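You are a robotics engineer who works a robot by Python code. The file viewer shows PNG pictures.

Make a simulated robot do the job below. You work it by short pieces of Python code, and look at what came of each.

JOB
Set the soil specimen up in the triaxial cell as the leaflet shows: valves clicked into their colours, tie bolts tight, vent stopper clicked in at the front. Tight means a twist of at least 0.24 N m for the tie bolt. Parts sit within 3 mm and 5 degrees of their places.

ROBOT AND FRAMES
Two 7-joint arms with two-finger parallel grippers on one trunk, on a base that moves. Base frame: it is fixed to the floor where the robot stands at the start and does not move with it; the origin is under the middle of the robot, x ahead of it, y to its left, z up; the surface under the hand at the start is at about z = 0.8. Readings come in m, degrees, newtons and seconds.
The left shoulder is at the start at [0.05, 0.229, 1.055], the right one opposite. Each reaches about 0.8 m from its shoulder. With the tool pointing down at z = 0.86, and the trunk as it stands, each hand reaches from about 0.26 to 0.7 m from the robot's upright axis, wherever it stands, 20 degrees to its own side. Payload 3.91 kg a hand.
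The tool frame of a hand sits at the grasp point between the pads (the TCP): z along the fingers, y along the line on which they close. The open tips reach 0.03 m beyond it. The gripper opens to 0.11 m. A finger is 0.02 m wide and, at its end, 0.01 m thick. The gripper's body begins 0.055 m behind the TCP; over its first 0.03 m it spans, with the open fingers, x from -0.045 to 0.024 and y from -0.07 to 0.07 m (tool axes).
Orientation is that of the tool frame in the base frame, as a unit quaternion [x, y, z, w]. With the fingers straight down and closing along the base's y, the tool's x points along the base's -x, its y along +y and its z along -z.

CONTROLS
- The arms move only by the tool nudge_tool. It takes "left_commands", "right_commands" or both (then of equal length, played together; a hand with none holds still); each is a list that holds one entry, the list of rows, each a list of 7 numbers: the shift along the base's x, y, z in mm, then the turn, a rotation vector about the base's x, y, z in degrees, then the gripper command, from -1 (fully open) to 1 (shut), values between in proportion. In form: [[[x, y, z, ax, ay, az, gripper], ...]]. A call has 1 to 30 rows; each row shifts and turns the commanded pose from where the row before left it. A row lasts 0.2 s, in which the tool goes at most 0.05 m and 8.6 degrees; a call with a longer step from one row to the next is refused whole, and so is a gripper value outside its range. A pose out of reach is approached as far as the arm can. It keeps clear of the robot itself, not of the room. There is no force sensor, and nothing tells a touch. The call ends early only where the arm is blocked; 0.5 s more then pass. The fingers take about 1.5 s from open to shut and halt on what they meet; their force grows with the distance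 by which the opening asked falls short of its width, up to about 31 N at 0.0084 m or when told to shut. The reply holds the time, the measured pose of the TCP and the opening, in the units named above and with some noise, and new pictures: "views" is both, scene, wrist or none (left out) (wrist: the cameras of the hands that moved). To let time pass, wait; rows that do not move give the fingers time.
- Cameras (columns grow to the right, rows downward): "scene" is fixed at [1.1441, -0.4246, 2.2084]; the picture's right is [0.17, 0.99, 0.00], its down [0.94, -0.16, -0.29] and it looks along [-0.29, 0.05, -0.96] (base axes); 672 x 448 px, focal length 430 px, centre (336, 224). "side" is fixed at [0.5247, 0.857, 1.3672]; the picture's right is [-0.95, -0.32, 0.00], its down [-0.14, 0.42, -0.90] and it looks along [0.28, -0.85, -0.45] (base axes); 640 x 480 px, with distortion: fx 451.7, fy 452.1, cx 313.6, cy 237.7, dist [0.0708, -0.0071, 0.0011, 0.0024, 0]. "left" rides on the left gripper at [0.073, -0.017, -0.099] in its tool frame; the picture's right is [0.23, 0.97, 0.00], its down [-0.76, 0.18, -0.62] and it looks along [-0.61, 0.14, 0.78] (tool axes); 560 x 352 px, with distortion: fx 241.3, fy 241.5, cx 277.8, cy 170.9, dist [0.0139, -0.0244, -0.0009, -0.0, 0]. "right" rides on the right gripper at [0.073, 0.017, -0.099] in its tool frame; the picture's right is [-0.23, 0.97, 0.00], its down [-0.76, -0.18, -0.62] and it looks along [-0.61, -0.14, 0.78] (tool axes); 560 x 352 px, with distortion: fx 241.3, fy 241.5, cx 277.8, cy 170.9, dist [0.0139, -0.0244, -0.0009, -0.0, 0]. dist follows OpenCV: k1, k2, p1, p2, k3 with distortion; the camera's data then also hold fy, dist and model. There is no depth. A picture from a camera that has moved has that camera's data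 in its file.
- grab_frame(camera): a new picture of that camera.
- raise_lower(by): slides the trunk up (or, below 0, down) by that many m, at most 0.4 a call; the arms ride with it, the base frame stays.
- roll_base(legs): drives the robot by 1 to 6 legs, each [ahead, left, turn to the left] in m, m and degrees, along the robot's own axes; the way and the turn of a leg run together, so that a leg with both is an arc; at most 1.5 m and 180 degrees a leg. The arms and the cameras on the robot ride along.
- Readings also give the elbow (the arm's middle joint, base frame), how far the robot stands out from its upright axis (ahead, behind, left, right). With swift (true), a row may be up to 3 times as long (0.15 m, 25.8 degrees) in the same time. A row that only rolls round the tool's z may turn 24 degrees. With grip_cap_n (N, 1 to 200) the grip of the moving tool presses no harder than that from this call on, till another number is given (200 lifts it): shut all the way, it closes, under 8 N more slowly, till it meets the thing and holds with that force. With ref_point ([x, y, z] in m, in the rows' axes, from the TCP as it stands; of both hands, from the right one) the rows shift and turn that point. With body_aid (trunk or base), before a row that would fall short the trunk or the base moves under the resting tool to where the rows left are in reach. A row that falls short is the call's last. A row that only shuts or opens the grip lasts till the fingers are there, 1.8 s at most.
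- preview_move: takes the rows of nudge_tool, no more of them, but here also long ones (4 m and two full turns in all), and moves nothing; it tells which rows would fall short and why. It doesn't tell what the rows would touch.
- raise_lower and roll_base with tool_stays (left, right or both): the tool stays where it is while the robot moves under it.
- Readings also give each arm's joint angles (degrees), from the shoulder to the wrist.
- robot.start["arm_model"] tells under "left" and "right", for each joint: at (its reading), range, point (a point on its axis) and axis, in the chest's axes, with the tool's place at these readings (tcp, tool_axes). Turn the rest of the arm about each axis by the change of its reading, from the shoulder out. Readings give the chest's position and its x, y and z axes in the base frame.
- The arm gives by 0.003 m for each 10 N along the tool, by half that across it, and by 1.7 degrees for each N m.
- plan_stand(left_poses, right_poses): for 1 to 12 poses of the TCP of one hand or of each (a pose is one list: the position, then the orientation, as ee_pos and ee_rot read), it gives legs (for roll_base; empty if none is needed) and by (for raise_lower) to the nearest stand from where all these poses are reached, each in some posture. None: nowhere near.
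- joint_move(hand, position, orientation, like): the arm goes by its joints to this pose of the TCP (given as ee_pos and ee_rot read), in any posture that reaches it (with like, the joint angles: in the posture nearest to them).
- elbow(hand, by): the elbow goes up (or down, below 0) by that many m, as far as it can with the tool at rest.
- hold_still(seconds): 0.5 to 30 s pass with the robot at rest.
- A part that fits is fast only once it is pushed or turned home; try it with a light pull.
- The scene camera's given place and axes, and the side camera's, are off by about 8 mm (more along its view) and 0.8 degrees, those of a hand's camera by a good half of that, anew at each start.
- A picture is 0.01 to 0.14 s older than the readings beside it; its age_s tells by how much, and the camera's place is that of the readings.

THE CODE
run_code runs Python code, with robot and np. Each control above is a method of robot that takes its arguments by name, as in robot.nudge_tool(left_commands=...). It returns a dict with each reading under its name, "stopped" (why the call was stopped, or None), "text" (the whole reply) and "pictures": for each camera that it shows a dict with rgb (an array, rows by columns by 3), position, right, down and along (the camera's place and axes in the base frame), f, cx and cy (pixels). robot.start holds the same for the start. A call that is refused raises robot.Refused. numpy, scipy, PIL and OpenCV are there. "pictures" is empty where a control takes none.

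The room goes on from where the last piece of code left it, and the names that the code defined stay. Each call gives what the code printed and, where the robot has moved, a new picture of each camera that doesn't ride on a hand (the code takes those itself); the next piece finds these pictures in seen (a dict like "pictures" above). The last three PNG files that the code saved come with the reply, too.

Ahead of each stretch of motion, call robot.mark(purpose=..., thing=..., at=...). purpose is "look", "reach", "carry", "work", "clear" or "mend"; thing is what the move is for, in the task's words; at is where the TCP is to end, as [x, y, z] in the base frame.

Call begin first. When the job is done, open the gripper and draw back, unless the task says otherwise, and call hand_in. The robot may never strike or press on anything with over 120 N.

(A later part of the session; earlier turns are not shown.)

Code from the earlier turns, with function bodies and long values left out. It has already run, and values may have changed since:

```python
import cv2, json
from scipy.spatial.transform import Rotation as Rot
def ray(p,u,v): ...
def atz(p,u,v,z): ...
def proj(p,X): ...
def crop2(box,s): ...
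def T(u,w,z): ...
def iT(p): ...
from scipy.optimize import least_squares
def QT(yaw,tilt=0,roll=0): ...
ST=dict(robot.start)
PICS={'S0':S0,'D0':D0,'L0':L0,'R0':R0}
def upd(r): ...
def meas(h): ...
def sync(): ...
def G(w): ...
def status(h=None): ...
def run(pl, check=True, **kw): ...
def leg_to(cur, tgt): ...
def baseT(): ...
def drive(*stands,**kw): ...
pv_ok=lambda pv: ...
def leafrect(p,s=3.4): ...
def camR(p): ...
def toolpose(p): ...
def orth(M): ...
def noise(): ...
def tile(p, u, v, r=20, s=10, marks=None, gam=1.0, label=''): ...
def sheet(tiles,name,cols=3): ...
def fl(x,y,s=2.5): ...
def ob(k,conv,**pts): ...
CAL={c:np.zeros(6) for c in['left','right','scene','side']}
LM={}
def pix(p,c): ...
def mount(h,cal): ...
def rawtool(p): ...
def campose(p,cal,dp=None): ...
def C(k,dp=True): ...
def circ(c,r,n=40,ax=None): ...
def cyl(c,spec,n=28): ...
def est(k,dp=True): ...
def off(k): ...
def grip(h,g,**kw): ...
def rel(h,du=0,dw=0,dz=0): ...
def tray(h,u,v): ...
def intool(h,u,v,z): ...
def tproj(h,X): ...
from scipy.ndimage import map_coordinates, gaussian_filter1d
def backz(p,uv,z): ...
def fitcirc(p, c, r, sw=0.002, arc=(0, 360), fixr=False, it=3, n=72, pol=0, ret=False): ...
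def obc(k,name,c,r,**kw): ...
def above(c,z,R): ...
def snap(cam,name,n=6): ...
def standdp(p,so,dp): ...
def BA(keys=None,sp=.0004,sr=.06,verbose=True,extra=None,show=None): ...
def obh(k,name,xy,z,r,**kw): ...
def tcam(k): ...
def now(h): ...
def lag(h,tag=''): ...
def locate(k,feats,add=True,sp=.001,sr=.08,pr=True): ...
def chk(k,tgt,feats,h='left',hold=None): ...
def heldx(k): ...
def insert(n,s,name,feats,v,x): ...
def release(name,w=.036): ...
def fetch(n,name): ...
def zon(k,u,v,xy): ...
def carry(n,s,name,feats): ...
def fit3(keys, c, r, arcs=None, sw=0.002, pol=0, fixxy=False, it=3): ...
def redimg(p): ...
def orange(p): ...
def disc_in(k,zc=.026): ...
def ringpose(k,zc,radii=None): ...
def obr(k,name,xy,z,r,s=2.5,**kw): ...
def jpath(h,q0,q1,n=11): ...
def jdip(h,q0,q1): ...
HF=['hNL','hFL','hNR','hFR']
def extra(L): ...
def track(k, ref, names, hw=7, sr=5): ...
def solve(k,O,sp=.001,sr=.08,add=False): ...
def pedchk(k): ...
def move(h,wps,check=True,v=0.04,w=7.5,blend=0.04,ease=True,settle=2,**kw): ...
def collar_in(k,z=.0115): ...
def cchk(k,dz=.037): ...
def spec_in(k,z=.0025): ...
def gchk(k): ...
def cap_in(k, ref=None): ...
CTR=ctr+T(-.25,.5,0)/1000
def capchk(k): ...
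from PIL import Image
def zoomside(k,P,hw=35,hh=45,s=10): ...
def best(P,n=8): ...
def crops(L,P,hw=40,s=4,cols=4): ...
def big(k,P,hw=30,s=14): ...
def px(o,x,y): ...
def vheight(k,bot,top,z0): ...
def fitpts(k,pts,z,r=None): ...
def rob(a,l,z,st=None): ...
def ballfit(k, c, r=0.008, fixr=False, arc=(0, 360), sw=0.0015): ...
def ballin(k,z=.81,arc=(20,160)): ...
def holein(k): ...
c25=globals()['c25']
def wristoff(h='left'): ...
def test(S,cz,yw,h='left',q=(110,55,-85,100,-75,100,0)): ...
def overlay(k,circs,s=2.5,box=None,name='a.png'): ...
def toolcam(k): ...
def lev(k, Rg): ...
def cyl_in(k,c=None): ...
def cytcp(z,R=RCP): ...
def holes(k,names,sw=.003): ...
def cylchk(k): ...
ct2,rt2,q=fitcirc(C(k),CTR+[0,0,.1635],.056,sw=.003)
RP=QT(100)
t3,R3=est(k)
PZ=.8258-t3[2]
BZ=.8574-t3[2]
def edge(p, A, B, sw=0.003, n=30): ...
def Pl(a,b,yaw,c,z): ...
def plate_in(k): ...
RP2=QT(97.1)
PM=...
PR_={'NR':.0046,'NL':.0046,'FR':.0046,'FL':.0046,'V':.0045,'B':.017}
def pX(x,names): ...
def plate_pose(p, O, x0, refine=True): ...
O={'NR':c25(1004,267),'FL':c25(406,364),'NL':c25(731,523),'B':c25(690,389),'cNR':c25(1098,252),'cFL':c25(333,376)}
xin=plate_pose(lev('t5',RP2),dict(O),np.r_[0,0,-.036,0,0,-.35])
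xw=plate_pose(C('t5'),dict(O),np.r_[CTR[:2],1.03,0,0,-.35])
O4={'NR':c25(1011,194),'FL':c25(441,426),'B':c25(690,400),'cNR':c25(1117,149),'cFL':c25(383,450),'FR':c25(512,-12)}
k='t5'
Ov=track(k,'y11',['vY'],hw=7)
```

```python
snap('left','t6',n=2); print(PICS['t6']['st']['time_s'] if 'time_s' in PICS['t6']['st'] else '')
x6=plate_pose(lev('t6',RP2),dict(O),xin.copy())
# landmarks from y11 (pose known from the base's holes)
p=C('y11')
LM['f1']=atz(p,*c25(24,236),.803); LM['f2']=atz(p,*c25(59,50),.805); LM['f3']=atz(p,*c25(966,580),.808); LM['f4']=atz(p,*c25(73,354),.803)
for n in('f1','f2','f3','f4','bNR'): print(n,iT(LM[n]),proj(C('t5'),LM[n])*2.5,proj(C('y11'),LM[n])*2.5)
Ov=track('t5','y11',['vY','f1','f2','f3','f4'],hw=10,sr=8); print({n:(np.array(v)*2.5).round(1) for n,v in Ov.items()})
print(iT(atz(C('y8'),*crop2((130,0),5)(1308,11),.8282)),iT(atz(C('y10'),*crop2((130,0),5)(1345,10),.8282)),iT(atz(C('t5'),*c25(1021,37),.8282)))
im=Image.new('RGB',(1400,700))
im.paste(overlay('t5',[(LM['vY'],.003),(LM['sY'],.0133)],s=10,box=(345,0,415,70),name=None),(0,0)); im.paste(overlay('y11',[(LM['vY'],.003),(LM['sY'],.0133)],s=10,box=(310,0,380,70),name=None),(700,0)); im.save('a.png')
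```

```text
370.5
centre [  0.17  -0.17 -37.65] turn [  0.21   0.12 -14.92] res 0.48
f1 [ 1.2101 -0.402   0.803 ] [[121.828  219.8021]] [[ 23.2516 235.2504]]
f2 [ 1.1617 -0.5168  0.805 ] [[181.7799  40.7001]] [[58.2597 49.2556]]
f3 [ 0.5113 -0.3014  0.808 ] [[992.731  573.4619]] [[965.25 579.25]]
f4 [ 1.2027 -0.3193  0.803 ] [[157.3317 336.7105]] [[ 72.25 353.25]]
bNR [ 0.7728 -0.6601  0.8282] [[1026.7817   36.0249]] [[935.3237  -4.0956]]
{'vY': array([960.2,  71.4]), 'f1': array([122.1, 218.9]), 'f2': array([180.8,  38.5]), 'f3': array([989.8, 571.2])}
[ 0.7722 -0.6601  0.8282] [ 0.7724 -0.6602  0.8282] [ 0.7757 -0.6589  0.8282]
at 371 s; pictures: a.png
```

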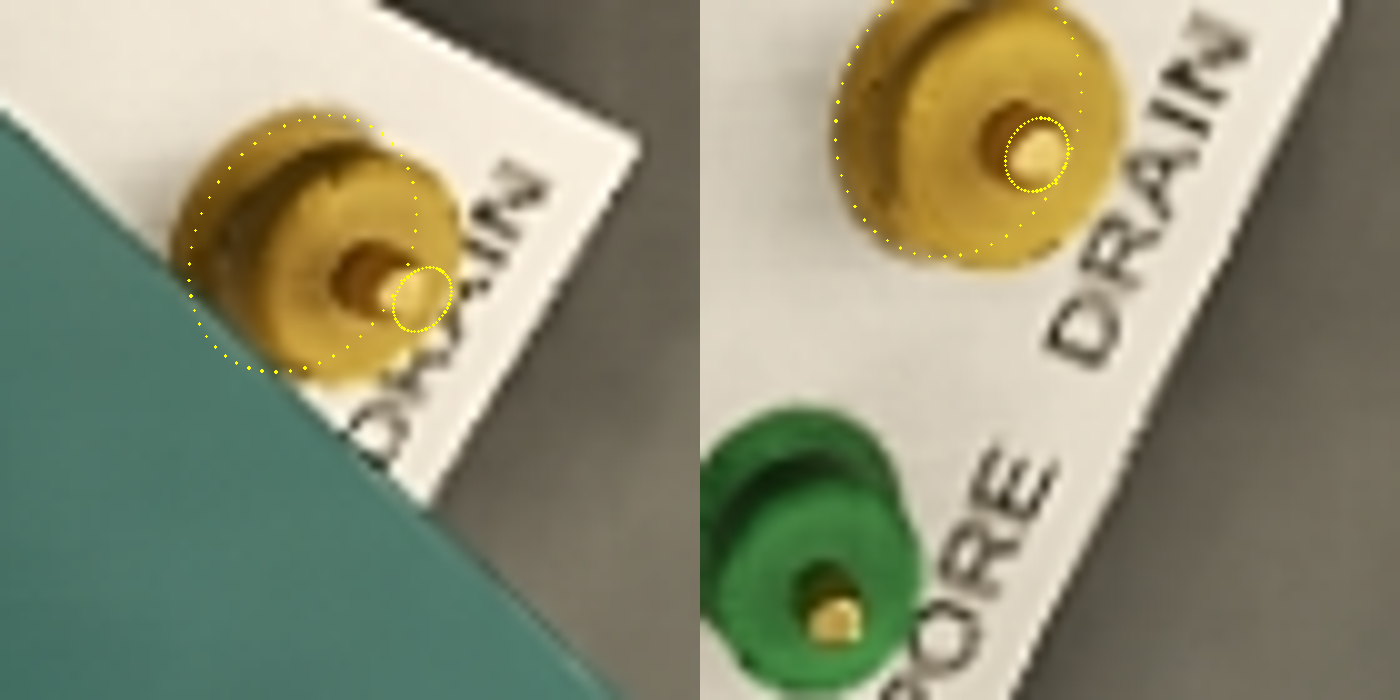

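```python
LM['bNR']=T(.7723,-.6602,.8282)
Ov['bNR']=c25(1021.5,37)
solve('t5',Ov,sp=.003,sr=.15); xw=plate_pose(C('t5'),dict(O),xw.copy()); print('plate-cyl',iT(xw[:3]-ct2)*1000)
for n in Ov: print(n,(proj(C('t5'),LM[n])[0]-Ov[n]).round(2))
```

```text
t5 ['vY', 'f1', 'f2', 'f3', 'bNR'] dp [-1.96 -0.21  2.71] res 0.58 true-cmd [-0.14  0.91 -0.46]
centre [ 907.43 -570.58 1033.89] turn [  0.08   0.28 -14.91] res 0.47
plate-cyl [-0.0224  0.3261 42.2122]
vY [-0.08  0.19]
f1 [-0.25 -0.24]
f2 [0.16 0.58]
f3 [-0.04 -0.01]
bNR [ 0.16 -0.57]
at 371 s; pictures: none, as the robot has not moved
```

```python
YP=97.1+14.2; RP3=QT(YP)
move('left',[(rel('left',0,-.3,-11),RP3,1.0),(rel('left',0,-.3,-20),RP3,1.0,.005)],v=.008,w=6,settle=2); lag('left')
def platew(k,ref,x0,names=('NR','FL','NL','B')):
    # follow the plate from its last pose in the hand
    t0,R0=est(ref); t1,R1=est(k); dR=R1*R0.inv(); x=np.r_[t1+dR.apply(x0[:3]-t0),(dR*Rot.from_rotvec(x0[3:])).as_rotvec()]; p=C(k); best_=None
    for dy in np.arange(-8,8.1,1):
        xx=np.r_[x[:3],(Rot.from_euler('z',dy,degrees=True)*Rot.from_rotvec(x[3:])).as_rotvec()]; uv=proj(p,pX(xx,['NR','FL'])); v=sum(map_coordinates(p['rgb'][...,1].astype(float),[uv[:,1],uv[:,0]],order=1,mode='nearest'))+abs(dy)*.3
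        if best_ is None or v<best_[0]: best_=(v,xx)
    x=best_[1]; O={}
    for n in names:
        cc,rr,q=fitcirc(p,pX(x,[n])[0],PR_[n],sw=.004,pol=0 if n=='B' else 1)
        if q[1]>40 and abs(rr-PR_[n])<.001: O[n]=tuple(proj(p,cc)[0])
    print(list(O)); x=plate_pose(p,O,x); print('plate-cyl',(iT(x[:3]-ct2)*1000).round(2)); return x
k='t7'; snap('left',k); Ov=track(k,'t5',['vY','f1','f2','f3','bNR'],hw=9,sr=8); solve(k,Ov,sp=.002,sr=.12)
x7=platew(k,'t5',xw)
Image.fromarray(PICS[k]['rgb']).resize((1400,880),Image.BICUBIC).save('a.png')
```

```text
z 1.0526 lag [ 1.25 -0.03  0.64] rot [-0.14  0.12 -0.15] w 0.0313
t7 ['f3', 'bNR'] dp [-1.35  0.   -1.17] res 0.11 true-cmd [-0.1  -0.02 -0.53]
['NR', 'FL', 'NL', 'B']
centre [ 907.5  -571.8  1013.65] turn [-0.03  0.19 -1.35] res 0.1
plate-cyl [ 0.05 -0.89 21.98]
at 372 s; pictures: scene, side, a.png
```

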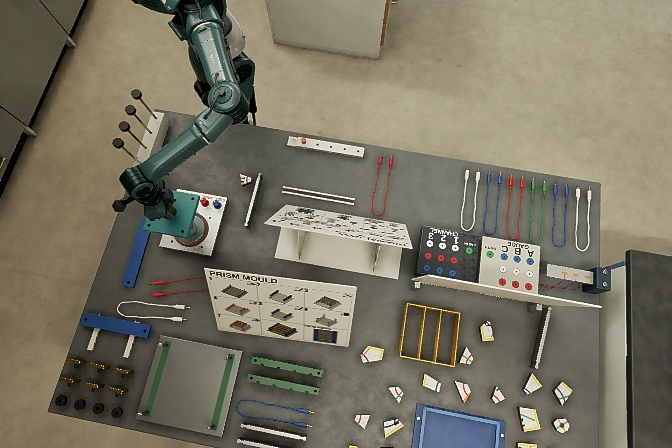

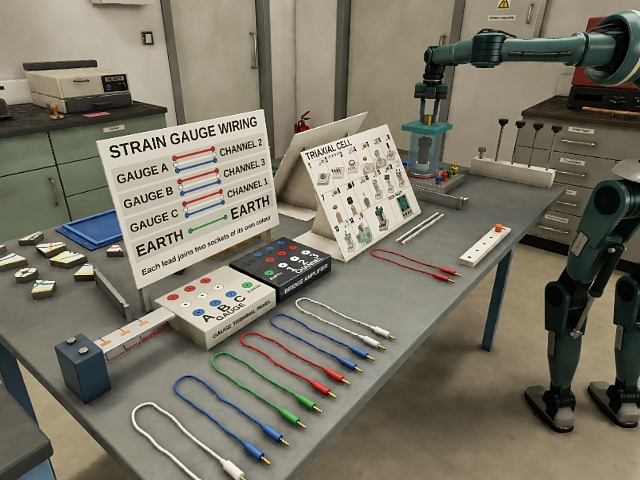

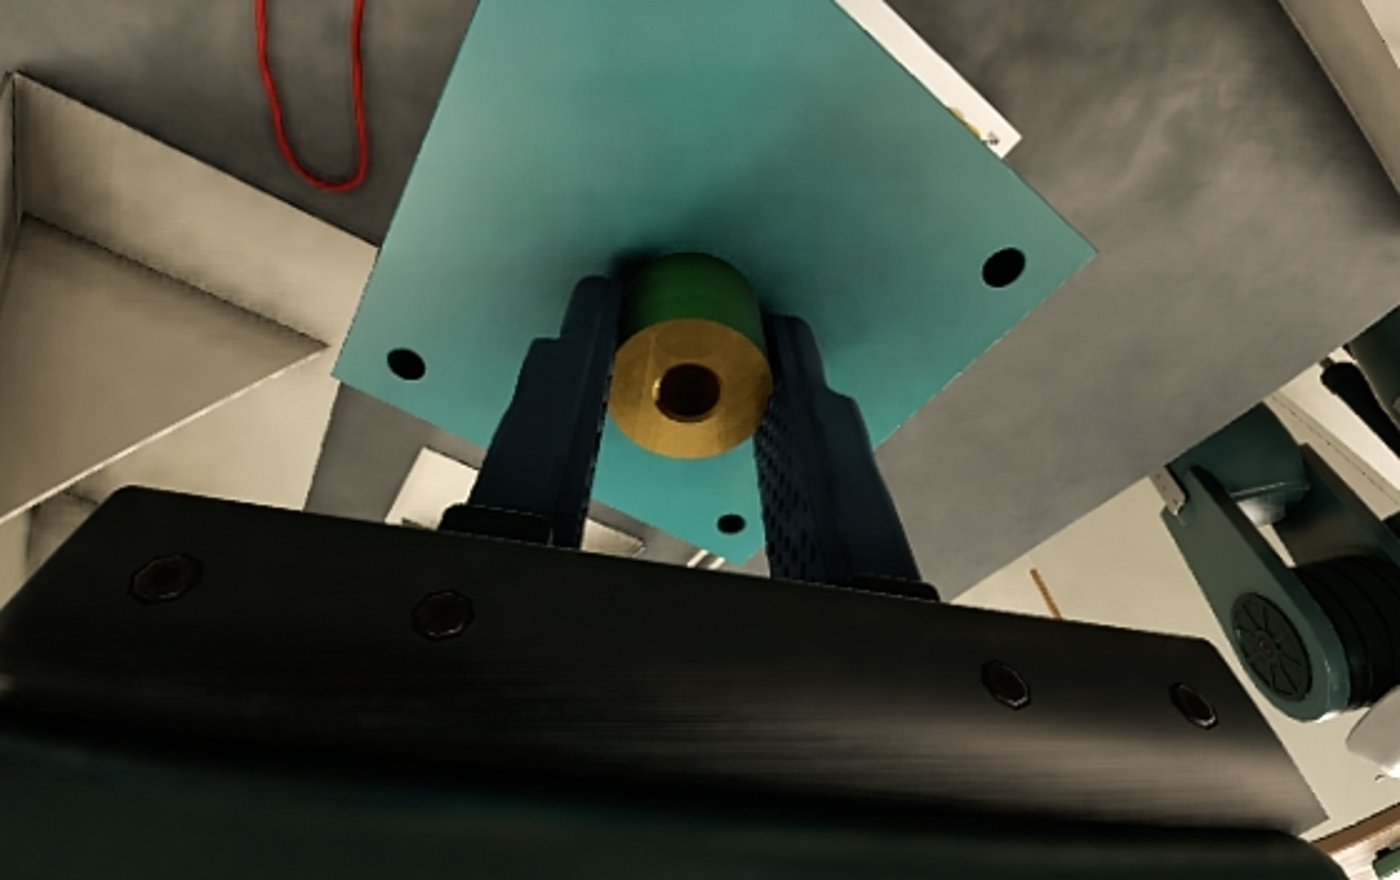

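```python
def yawrel(k,x,bpts):
    p=C(k); eb=edge(p,atz(p,*bpts[0],.8282),atz(p,*bpts[1],.8282),sw=.002)
    yw=np.degrees(x[5]); z=x[2]
    e1=edge(p,Pl(.066,-.02,yw,x[:3],z),Pl(.066,.06,yw,x[:3],z)); e2=edge(p,Pl(-.066,-.06,yw,x[:3],z),Pl(-.066,.02,yw,x[:3],z)); e3=edge(p,Pl(-.06,-.066,yw,x[:3],z),Pl(.015,-.066,yw,x[:3],z))
    print(k,'base edge %.2f'%eb[2],eb[3],'plate edges %.2f %.2f %.2f'%(e1[2]-90,e2[2]-90,e3[2]),e1[3],e2[3],e3[3])
yawrel('t7',x7,[c25(1015,131),c25(865,6)])
yawrel('t5',xw,[c25(1015,34),c25(962,3)])
for kk,a,b in (('y6',c25(515,1100-880),c25(225,1056-880)),('y7',c25(745,259),c25(480,174))):
    p=C(kk); eb=edge(p,atz(p,*a,.8282),atz(p,*b,.8282),sw=.003); H=holes(kk,HF); H={n:atz(p,*v,.8282) for n,v in H.items()}
    print(kk,eb[2:],[ (a_,b_,round(np.degrees(np.arctan2(*iT(H[b_]-H[a_])[1::-1])),2)) for a_,b_ in (('hNR','hFR'),('hNL','hFL'),('hNR','hNL')) if a_ in H and b_ in H])
```

```text
t7 base edge 1.75 0.19 plate edges -1.76 -1.58 -1.74 0.059 0.341 0.082
t5 base edge -0.64 0.037 plate edges -14.93 -14.34 -14.67 0.088 0.354 0.106
  skip hFL (0.26, 25) 5.47
y6 (np.float64(-0.623846367062213), np.float64(0.291)) [('hNR', 'hFR', np.float64(-0.67)), ('hNR', 'hNL', np.float64(89.58))]
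y7 (np.float64(-1.0807197550371905), np.float64(0.179)) [('hNL', 'hFL', np.float64(-1.05))]
at 372 s; pictures: none, as the robot has not moved
```

```python
k='t7'; Ov={'bNR':c25(1022.5,137),'f1':c25(14,72)}; solve(k,Ov,sp=.002,sr=.12); x7=platew(k,'t5',xw)
yawrel('t7',x7,[c25(1015,130),c25(890,4)])
Image.fromarray(PICS[k]['rgb']).crop((325,0,445,75)).resize((1440,900),Image.BICUBIC).save('a.png')
```

```text
t7 ['bNR', 'f1'] dp [-0.83  1.28 -0.09] res 0.05 true-cmd [0.41 1.25 0.55]
['NR', 'FL', 'NL', 'B']
centre [ 907.96 -570.41 1014.74] turn [ 0.14  0.27 -0.71] res 0.11
plate-cyl [ 0.5   0.5  23.06]
t7 base edge -0.36 0.062 plate edges -1.15 -0.84 -1.09 0.057 0.342 0.08
at 372 s; pictures: a.png
```

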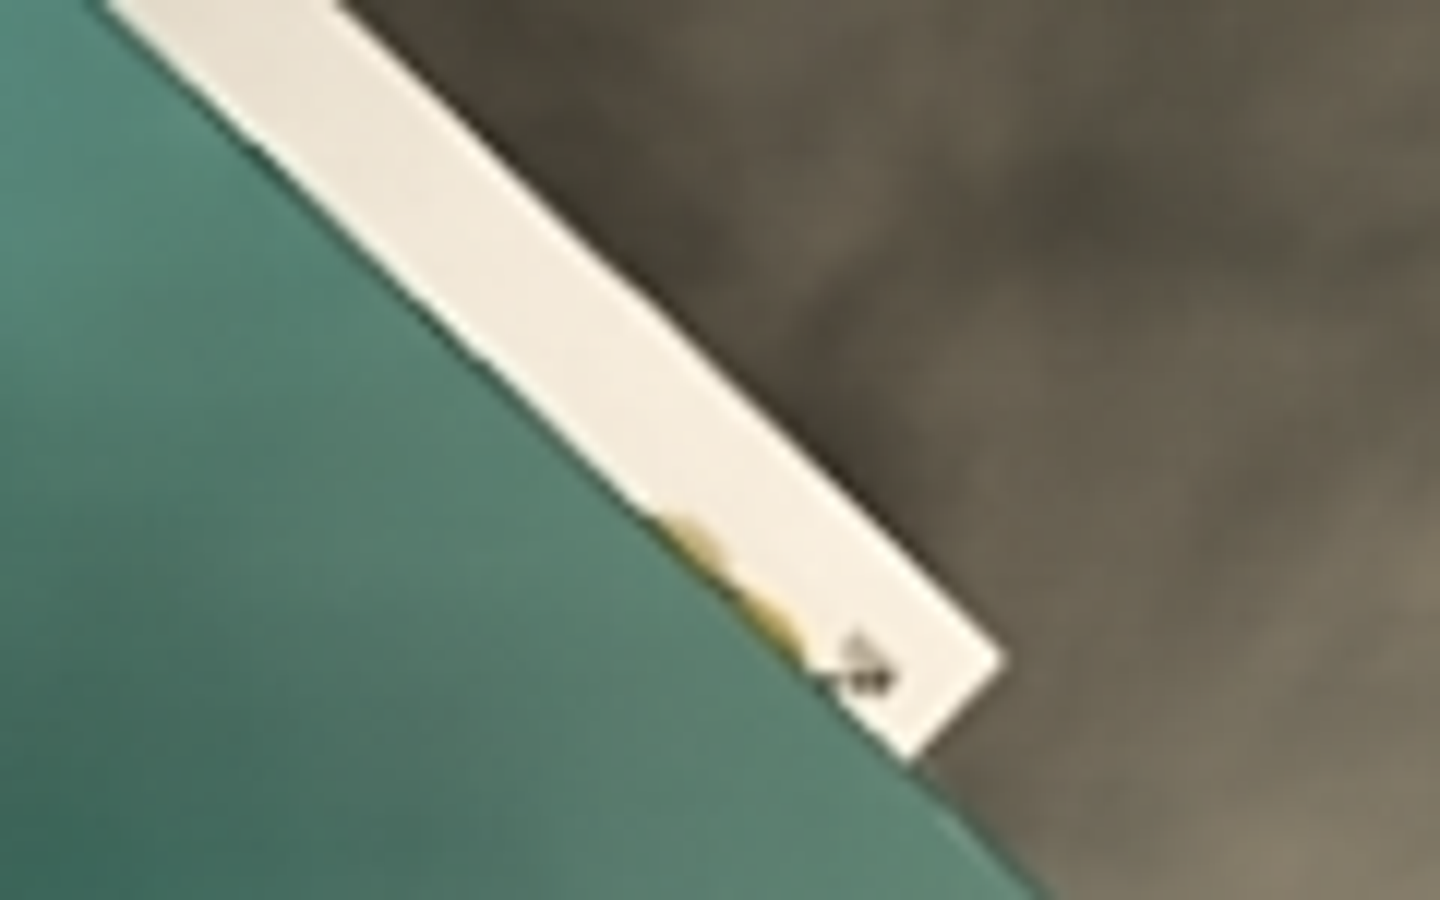

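```python
YP+=.3; RP3=QT(YP)
move('left',[(rel('left',-.4,-.5,-5.5),RP3,1.0)],v=.003,settle=3); lag('left')
k='t8'; snap('left',k); Ov=track(k,'t7',['f1','bNR'],hw=7,sr=6); solve(k,Ov,sp=.002,sr=.12); x8=platew(k,'t7',x7)
plate_pose(lev(k,RP2),dict(O),xin.copy())
snap('side','s22'); zoomside('s22',CTR+[0,0,.15],hw=45,hh=60,s=8).save('b.png')
```

```text
z 1.0478 lag [0.73 1.3  1.25] rot [-0.29 -0.18  0.08] w 0.0313
t8 ['bNR'] dp [-0.69 -0.32  0.4 ] res 0.01 true-cmd [0.03 0.97 1.65]
['NR', 'FL', 'NL', 'B']
centre [ 907.36 -571.32 1010.32] turn [-0.07 -0.02 -0.44] res 0.09
plate-cyl [-0.1  -0.41 18.64]
centre [  0.12  -0.14 -37.7 ] turn [  0.2    0.12 -15.  ] res 0.49
at 373 s; pictures: scene, side, b.png
```

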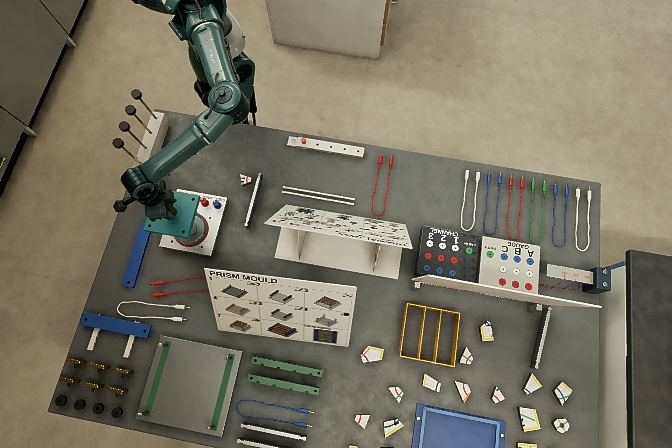

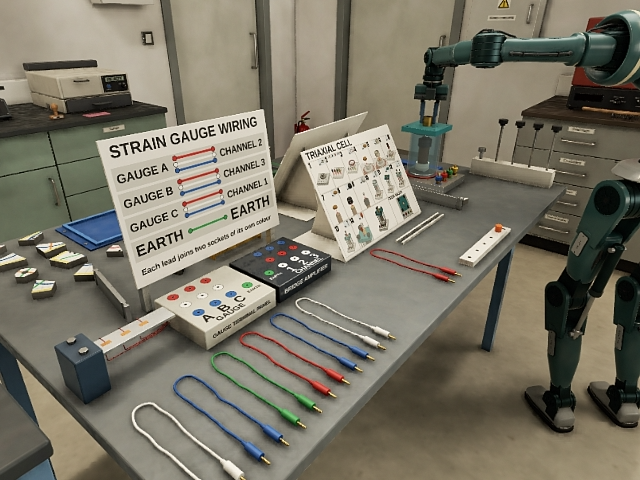

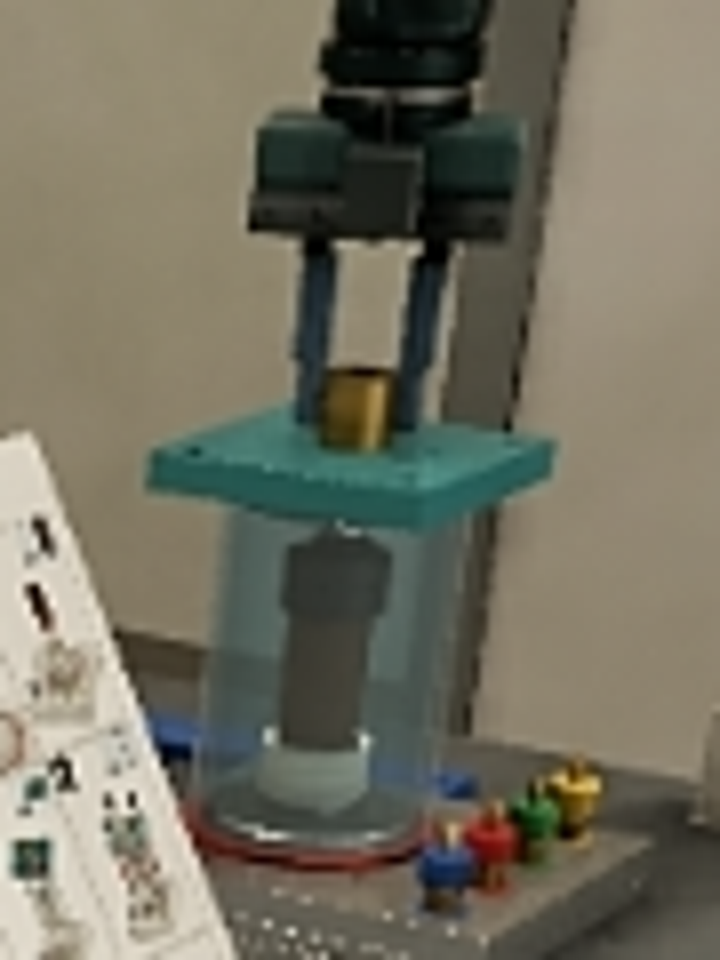

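```python
move('left',[(rel('left',0,0,-1.5),RP3,1.0)],v=.003,settle=3); lag('left')
k='t9'; snap('left',k); Ov=track(k,'t7',['bNR'],hw=7,sr=6); Ov.update(track(k,'t8',['f1'],hw=3,sr=3)); solve(k,Ov,sp=.002,sr=.12); x9=platew(k,'t8',x8)
plate_pose(lev(k,RP2),dict(O),xin.copy())
d=PICS['t9']['rgb'].astype(float)-PICS['t8']['rgb']; 
print(cv2.phaseCorrelate(PICS['t8']['rgb'][0:130,0:128,1].astype(np.float32),PICS['t9']['rgb'][0:130,0:128,1].astype(np.float32)))
yawrel('t9',x9,[c25(1015,130),c25(890,4)])
```

```text
z 1.0472 lag [ 0.82 -0.05  2.18] rot [-0.49 -0.26  0.16] w 0.0313
t9 ['bNR'] dp [-1.12  1.48  0.43] res 0.02 true-cmd [-0.3   1.43  2.61]
['NR', 'FL', 'NL', 'B']
centre [ 907.09 -570.98 1009.78] turn [-0.25 -0.11 -0.38] res 0.1
plate-cyl [-0.37 -0.08 18.11]
centre [  0.12  -0.15 -37.7 ] turn [  0.19   0.12 -15.01] res 0.49
((-0.07465194892390059, 0.5516758959996366), 0.9343013849523333)
t9 base edge -0.60 0.029 plate edges -0.72 0.59 -0.77 0.044 0.283 0.072
at 374 s; pictures: scene, side
```

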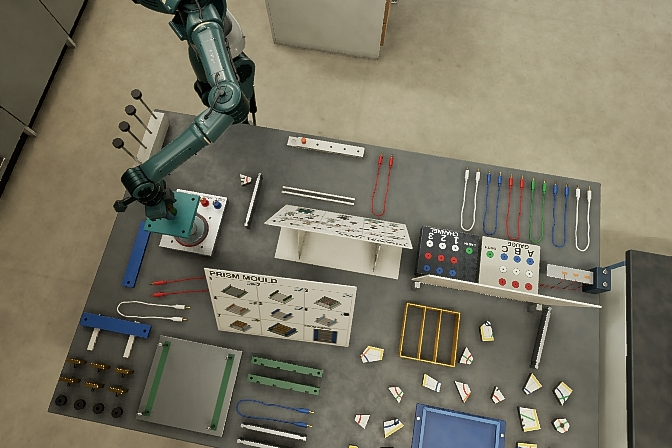

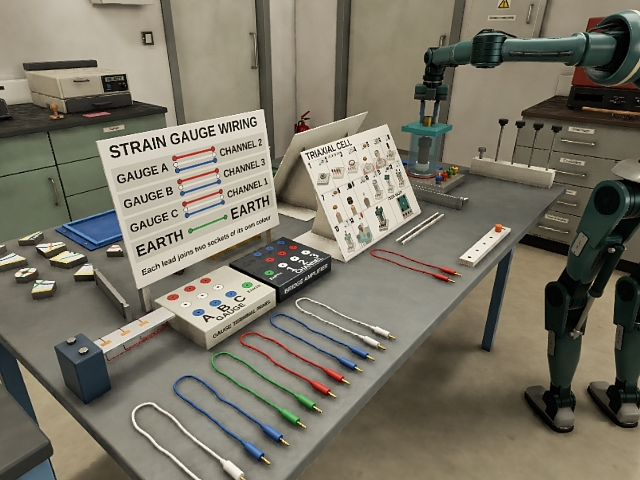

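```python
robot.mark(purpose='clear',thing='top plate',at=list(rel('left',0,0,55)))
move('left',[(rel('left',0,0,1.5),RP3,1.0)],v=.004,settle=0)
grip('left',G(.05))
move('left',[(rel('left',0,0,52),RP3,G(.05))],v=.025,settle=2); lag('left')
k='t10'; snap('left',k); Ov=track(k,'t7',['bNR','f1'],hw=7,sr=8); Ov.update(track(k,'t5',['vY','f2'],hw=7,sr=8)); solve(k,Ov,sp=.002,sr=.12)
O={}
for n in ('NR','FL','NL','FR','V','B'):
    X=pX(x9,[n])[0]; uv=proj(C(k),X)[0]
    if uv[1]<4: continue
    cc,rr,q=fitcirc(C(k),X,PR_[n],sw=.003,pol=0 if n=='B' else 1); print(n,iT(cc).round(4),round(rr*1000,2),q)
    if q[1]>55: O[n]=tuple(proj(C(k),cc)[0])
x10=plate_pose(C(k),O,x9.copy())
Image.fromarray(PICS[k]['rgb']).resize((1400,880),Image.BICUBIC).save('a.png')
Lb=best(T(.63,-.791,.95),12); print(Lb)
```

```text
width 0.0504 None
 z 1.0972 lag [ 0.12 -0.45 -1.29] rot [-0.01 -0.11  0.19] w 0.0504
t10 ['bNR', 'f1'] dp [-0.74  1.14  1.89] res 0.05 true-cmd [-0.62  0.69  0.6 ]
NR [ 0.8544 -0.6226  1.0099] 4.73 (0.09, 70)
FL [ 0.9594 -0.5185  1.0097] 4.66 (0.04, 72)
NL [ 0.8549 -0.518   1.0095] 4.72 (0.09, 70)
V [ 0.8688 -0.5703  1.0097] 4.41 (0.05, 70)
B [ 0.9069 -0.5703  1.0414] 17.15 (0.05, 72)
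centre [ 907.17 -570.84 1010.76] turn [-0.32 -0.09 -0.24] res 0.04
[(0.318, 'y6', 'left', array([307.,  31.])), (0.335, 'l9', 'left', array([303., 201.])), (0.585, 'R1', 'right', array([ 91., 160.]))]
at 378 s; pictures: scene, side, a.png
```

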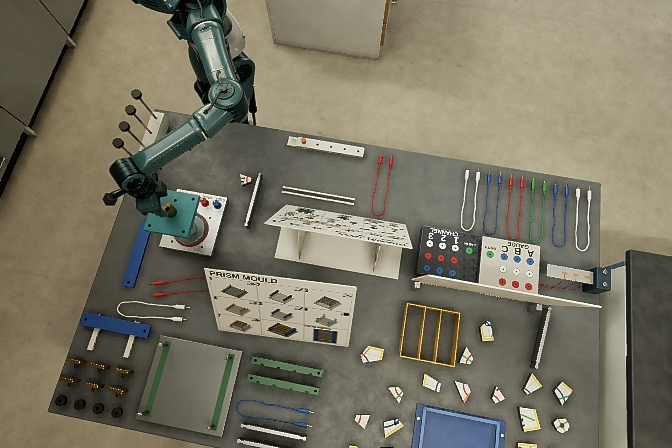

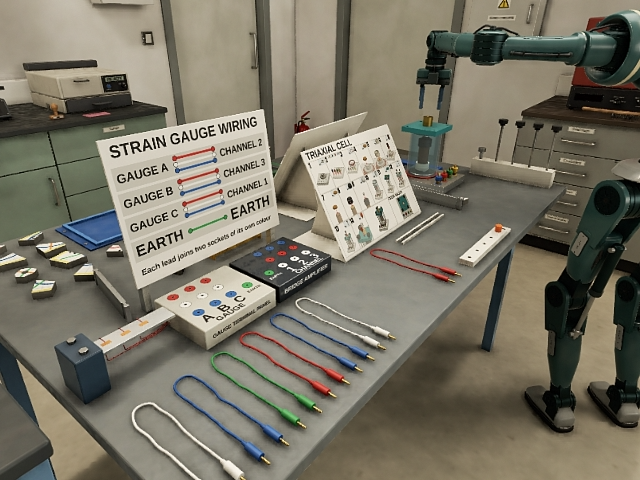

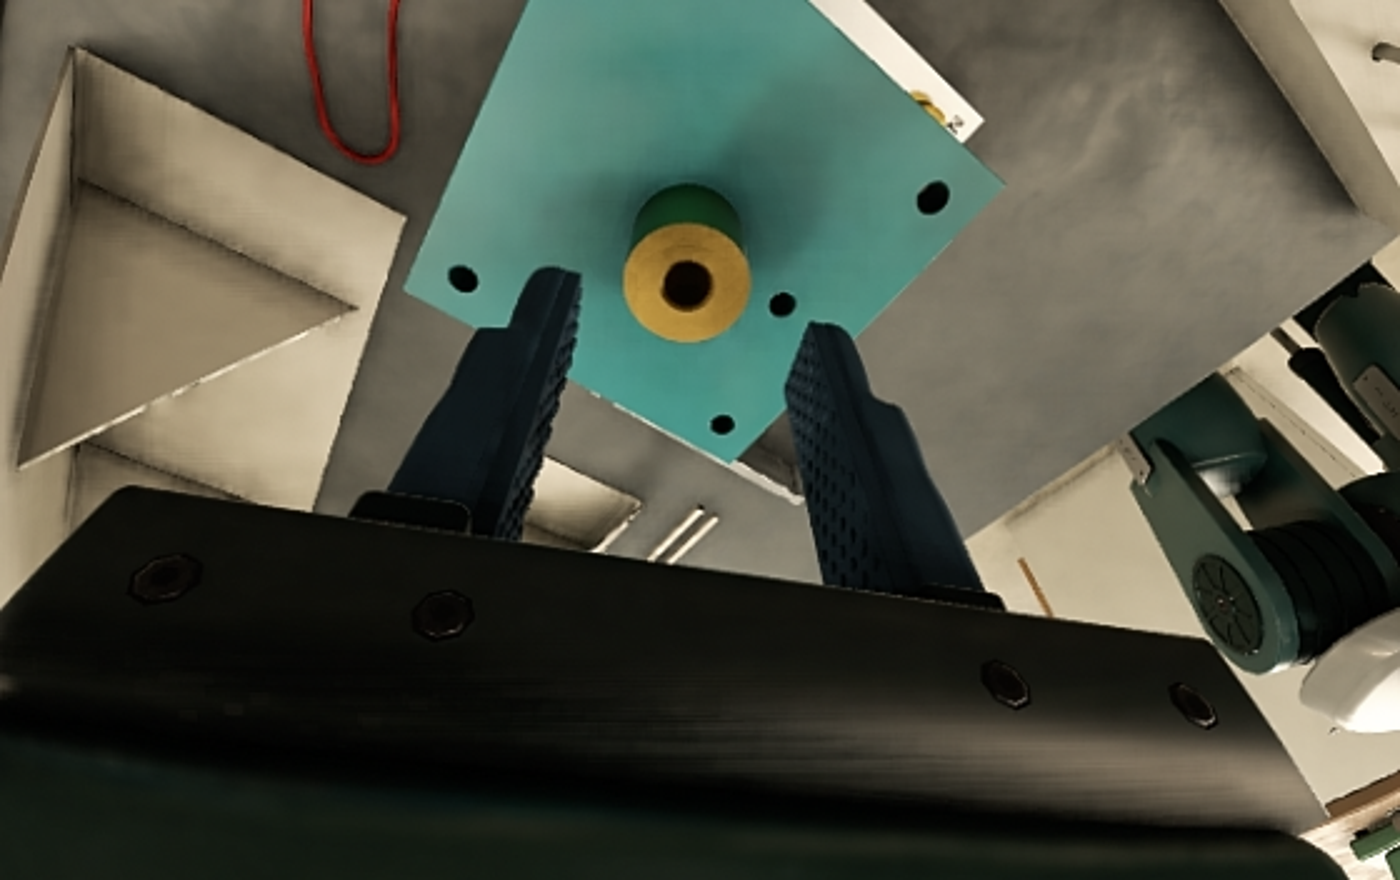

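```python
for n in ('NR','NL','FR','FL','V','B'): LM['q'+n]=pX(np.r_[x10[:3],0,0,x10[5]],[n])[0]
k='y6'; O=holes(k,['hNL','hNR','hFR']); 
for n in('pNR','pNL','pFR','pV'):
    cc,rr,q=fitcirc(C(k),LM[n],.0045,sw=.004,pol=1); O[n]=tuple(proj(C(k),cc)[0])
solve(k,O,sp=.003,sr=.15)
snap('side','s23'); snap('scene','c23')
im=Image.new('RGB',(1500,1300))
im.paste(Image.fromarray(PICS['y6']['rgb']).crop((170,0,450,80)).resize((1400,400),Image.BICUBIC),(0,0))
im.paste(Image.fromarray(PICS['s23']['rgb']).crop((465,105,575,195)).resize((1100,900),Image.BICUBIC),(0,400))
im.paste(Image.fromarray(PICS['l9']['rgb']).crop((320,85,400,235)).resize((400,750),Image.BICUBIC),(1100,400))
im.save('a.png')
```

```text
y6 ['hNL', 'hNR', 'hFR', 'pNR', 'pNL', 'pFR', 'pV'] dp [-0.07  1.19  1.13] res 0.4 true-cmd [0.24 0.83 0.28]
at 378 s; pictures: a.png
```

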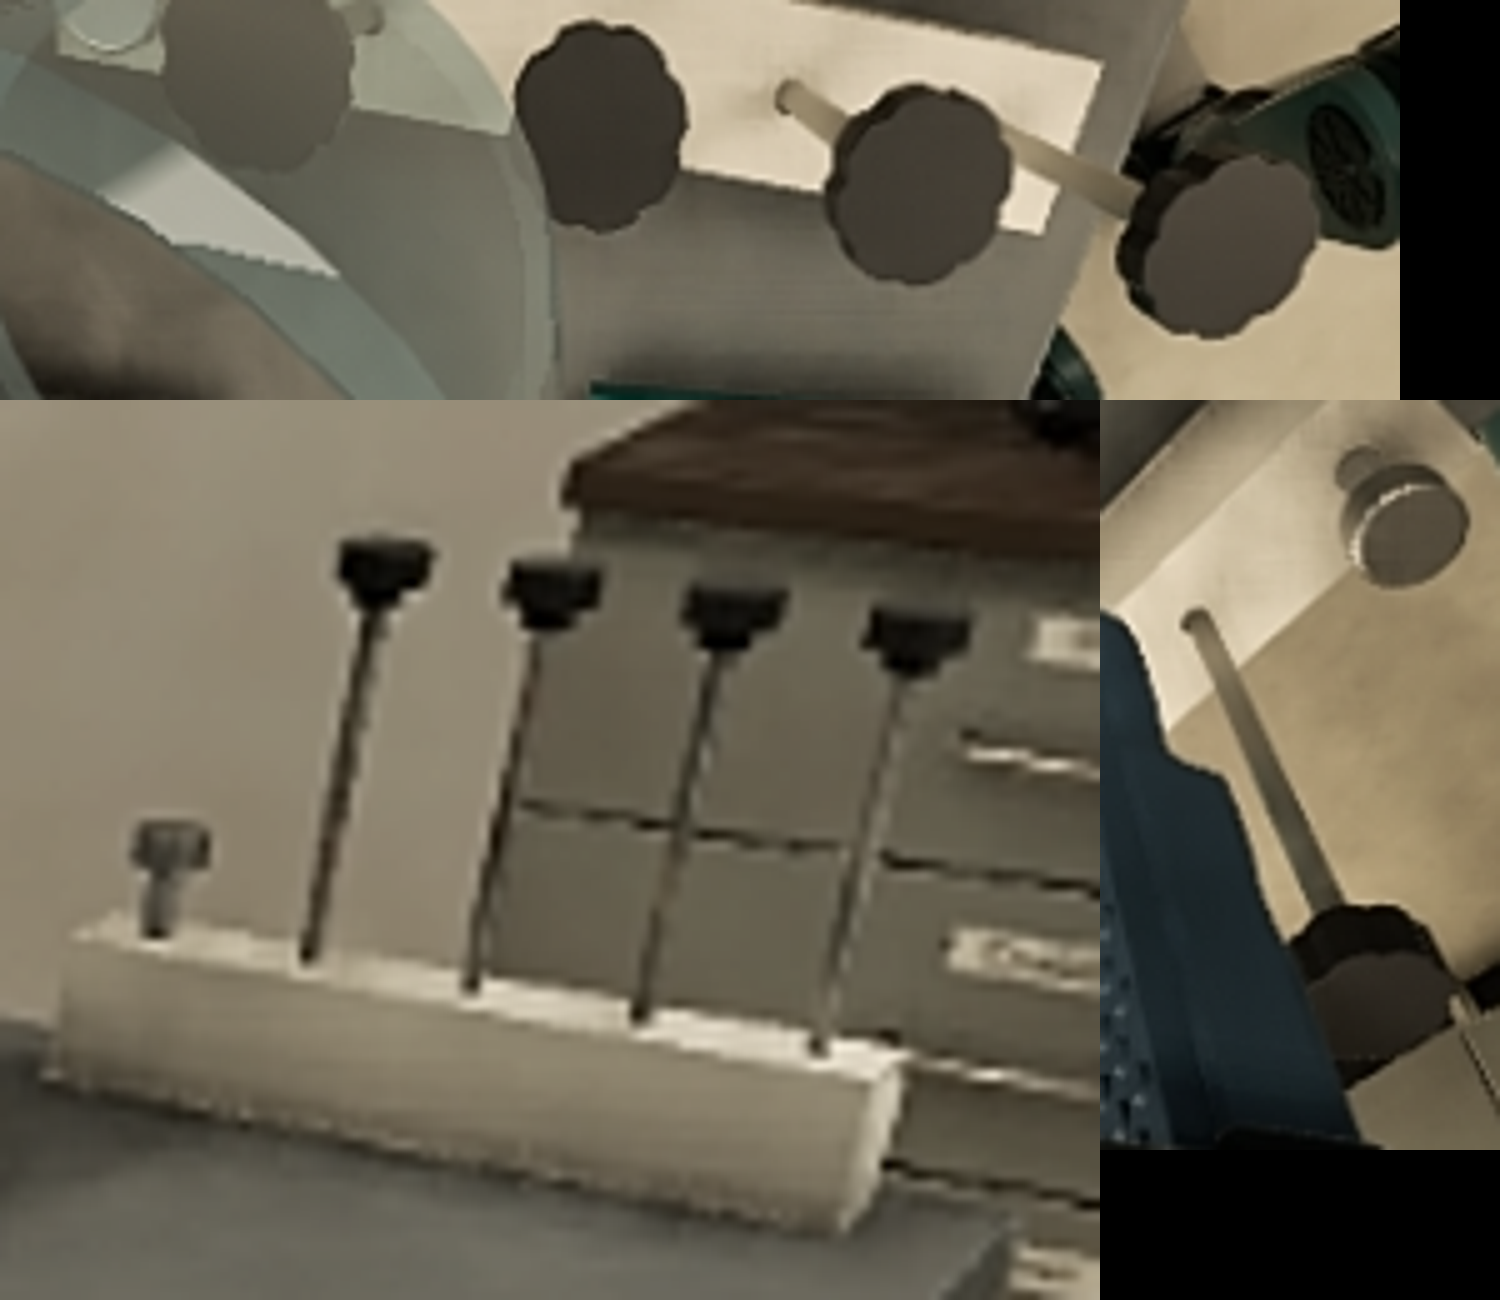

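```python
cy=crop2((170,0),5); cs_=lambda x,y:crop2((465,105),10)(x,y-400); cl=lambda x,y:crop2((320,85),5)(x-1100,y-400)
def tri2(L):
    A=np.zeros((3,3));b=np.zeros(3)
    for p,uv in L:
        o,r=ray(p,*uv); M=np.eye(3)-np.outer(r,r); A+=M;b+=M@o
    X=np.linalg.solve(A,b); return X,[round(float(np.linalg.norm(np.cross(ray(p,*uv)[1],X-ray(p,*uv)[0])))*1000,1) for p,uv in L]
S_=C('s23') if 'side' in CAL else PICS['s23']
ky=[(258,68),(601,127),(923,188),(1231,247)]; ks=[(387,541),(555,563),(737,587),(919,610)]
for a,b in zip(ky,ks): X,e=tri2([(C('y6'),cy(*a)),(S_,cs_(*b))]); print('knob',iT(X).round(4),e)
X,e=tri2([(C('y6'),cy(*ky[0])),(C('l9'),cl(1372,1005))]); print('knob0 by two hand pictures',iT(X).round(4),e)
X,e=tri2([(C('y6'),cy(372,19)),(C('l9'),cl(1195,621))]); print('hole0',iT(X).round(4),e); X,e=tri2([(C('y6'),cy(372,19)),(S_,cs_(308,958))]); print('hole0',iT(X).round(4),e)
X,e=tri2([(C('y6'),cy(790,96)),(S_,cs_(640,1018))]); print('hole2',iT(X).round(4),e)
X,e=tri2([(C('y6'),cy(108,8)),(C('l9'),cl(1413,538))]); print('ram',iT(X).round(4),e)
```

```text
knob [ 0.7143 -0.8006  1.0182] [0.4, 0.4]
knob [ 0.655  -0.8003  1.0173] [0.6, 0.6]
knob [ 0.5945 -0.7993  1.0162] [0.2, 0.2]
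knob [ 0.535  -0.7982  1.016 ] [1.0, 1.0]
knob0 by two hand pictures [ 0.7152 -0.8009  1.0161] [1.0, 1.0]
hole0 [ 0.7119 -0.7978  0.8589] [1.3, 1.3]
hole0 [ 0.7117 -0.7971  0.8611] [1.1, 1.1]
hole2 [ 0.5922 -0.7962  0.8599] [0.3, 0.3]
ram [ 0.7717 -0.7954  0.9071] [2.4, 2.4]
at 378 s; pictures: none, as the robot has not moved
```

```python
KN=[T(.7148,-.8007,1.016),T(.655,-.8003,1.016),T(.5945,-.7993,1.016),T(.535,-.7982,1.016)]
RK=QT(180)
robot.mark(purpose='reach',thing='tie bolt 1',at=list(KN[0]+[0,0,.012]))
move('left',[(T(.76,-.75,1.095),QT(170),G(.05)),(KN[0]+[0,0,.05],RK,G(.05),.025)],w=8.3,settle=3); status()
k='u1'; snap('left',k); Image.fromarray(PICS[k]['rgb']).resize((1400,880),Image.BICUBIC).save('a.png')
print(ST["left joints allow a turn about the tool's z of"])
```

```text
left T [ 0.7159 -0.7988  1.0669] meas-cmd mm [1.1 1.9 0.9] rot [ 0.17 -0.32 -0.18] w 0.0504 q [  94.   56. -100.  106.  -90.   84.   93.] elb [ 0.71 -0.5   1.29]
right T [ 0.313  -1.0851  1.248 ] meas-cmd mm [-0.8 -0.3  1. ] rot [ 0.    0.   -0.11] w 0.0319 q [117.  57. -90. 118. -66. 103.  20.] elb [ 0.03 -1.17  1.37]
t 380.4 base [ 0.2102 -0.6759] -44.0 chest z 1.278 stopped None
[260.0, -80.0]
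at 380 s; pictures: scene, side, a.png
```

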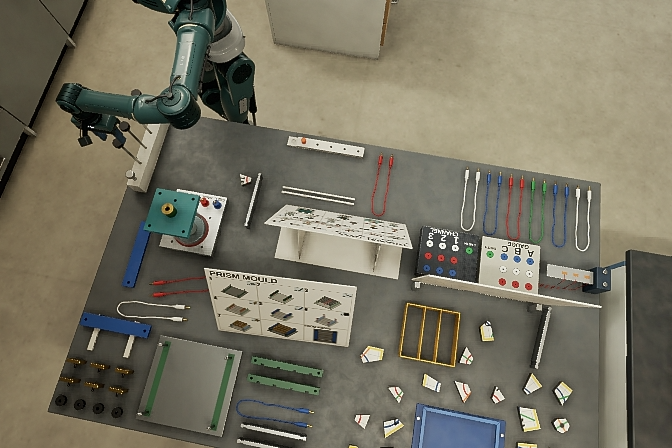

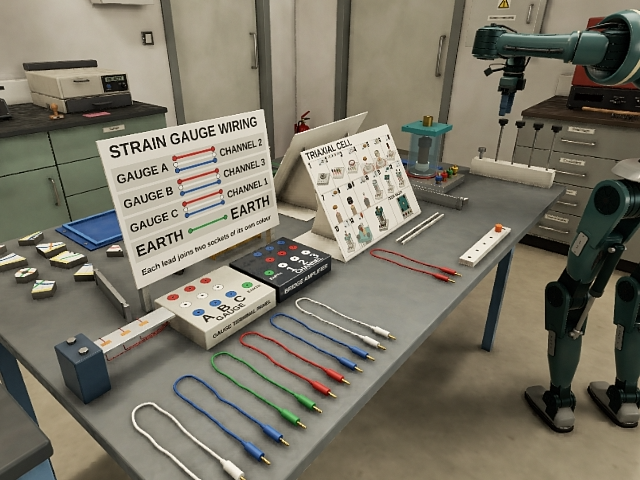

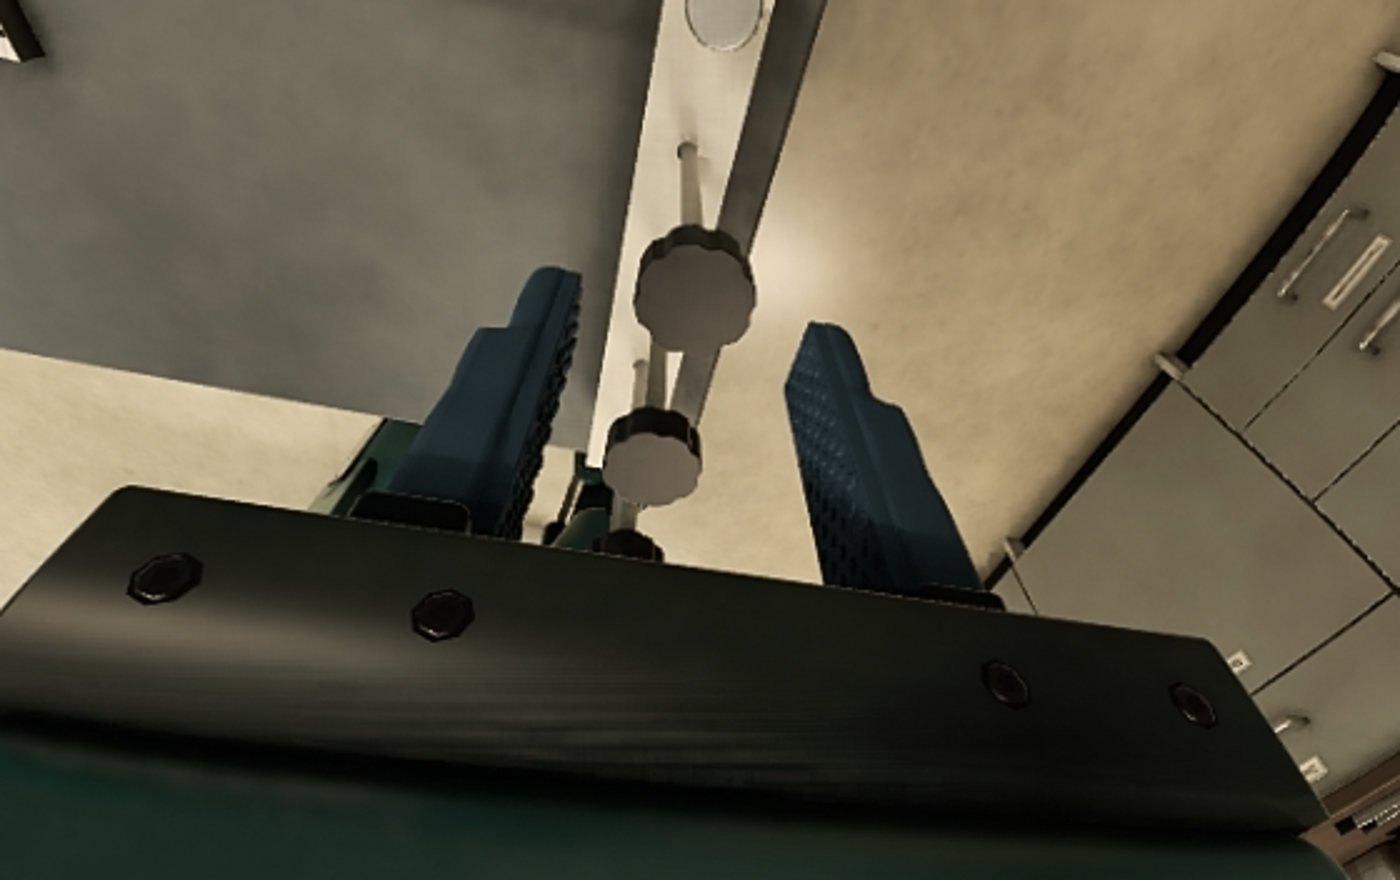

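```python
def rect(p,c,hw=.025,n=500):
    g=np.linspace(-hw,hw,n); A,B=np.meshgrid(g,g); X=np.array(c)+np.outer(A.ravel(),T(1,0,0))+np.outer(-B.ravel(),T(0,1,0)); uv=proj(p,X).reshape(n,n,2).astype(np.float32)
    return cv2.remap(p['rgb'],uv[...,0],uv[...,1],cv2.INTER_CUBIC)
k='u1'
kc,kr=fit3(['u1','y6'],KN[0],.0158,sw=.003); kc1,kr1=fit3(['u1','y6'],KN[1],.0158,sw=.003)
cc,rr,q=fitcirc(C(k),kc,kr,sw=.002); print(iT(cc),rr,q,'tcp',iT(est(k)[0]))
hc,hr,q=fitcirc(C(k),atz(C(k),*c25(687,150),.86),.004,sw=.0015,arc=(-110,110)); print('hole',iT(hc),hr,q)
im=Image.new('RGB',(1500,1000))
im.paste(Image.fromarray(rect(C(k),kc)),(0,0)); im.paste(Image.fromarray(rect(C('y6'),kc1)),(500,0)); im.paste(Image.fromarray(rect(C(k),hc,hw=.0125)),(1000,0))
im.paste(Image.fromarray(rect(C('y6'),KN[2])),(0,500)); im.paste(Image.fromarray(rect(C('y6'),KN[3])),(500,500)); im.save('a.png')
```

```text
[ 0.7148 -0.8004  1.0162] r 16.00 med 0.31 56 117
[ 0.6549 -0.7996  1.0172] r 15.90 med 0.34 67 142
[ 0.7148 -0.8004  1.0162] 0.01596384504223824 (0.23, 41) tcp [ 0.7166 -0.7986  1.0667]
hole [ 0.7129 -0.7977  0.86  ] 0.004763475907574334 (0.09, 67)
at 380 s; pictures: a.png
```

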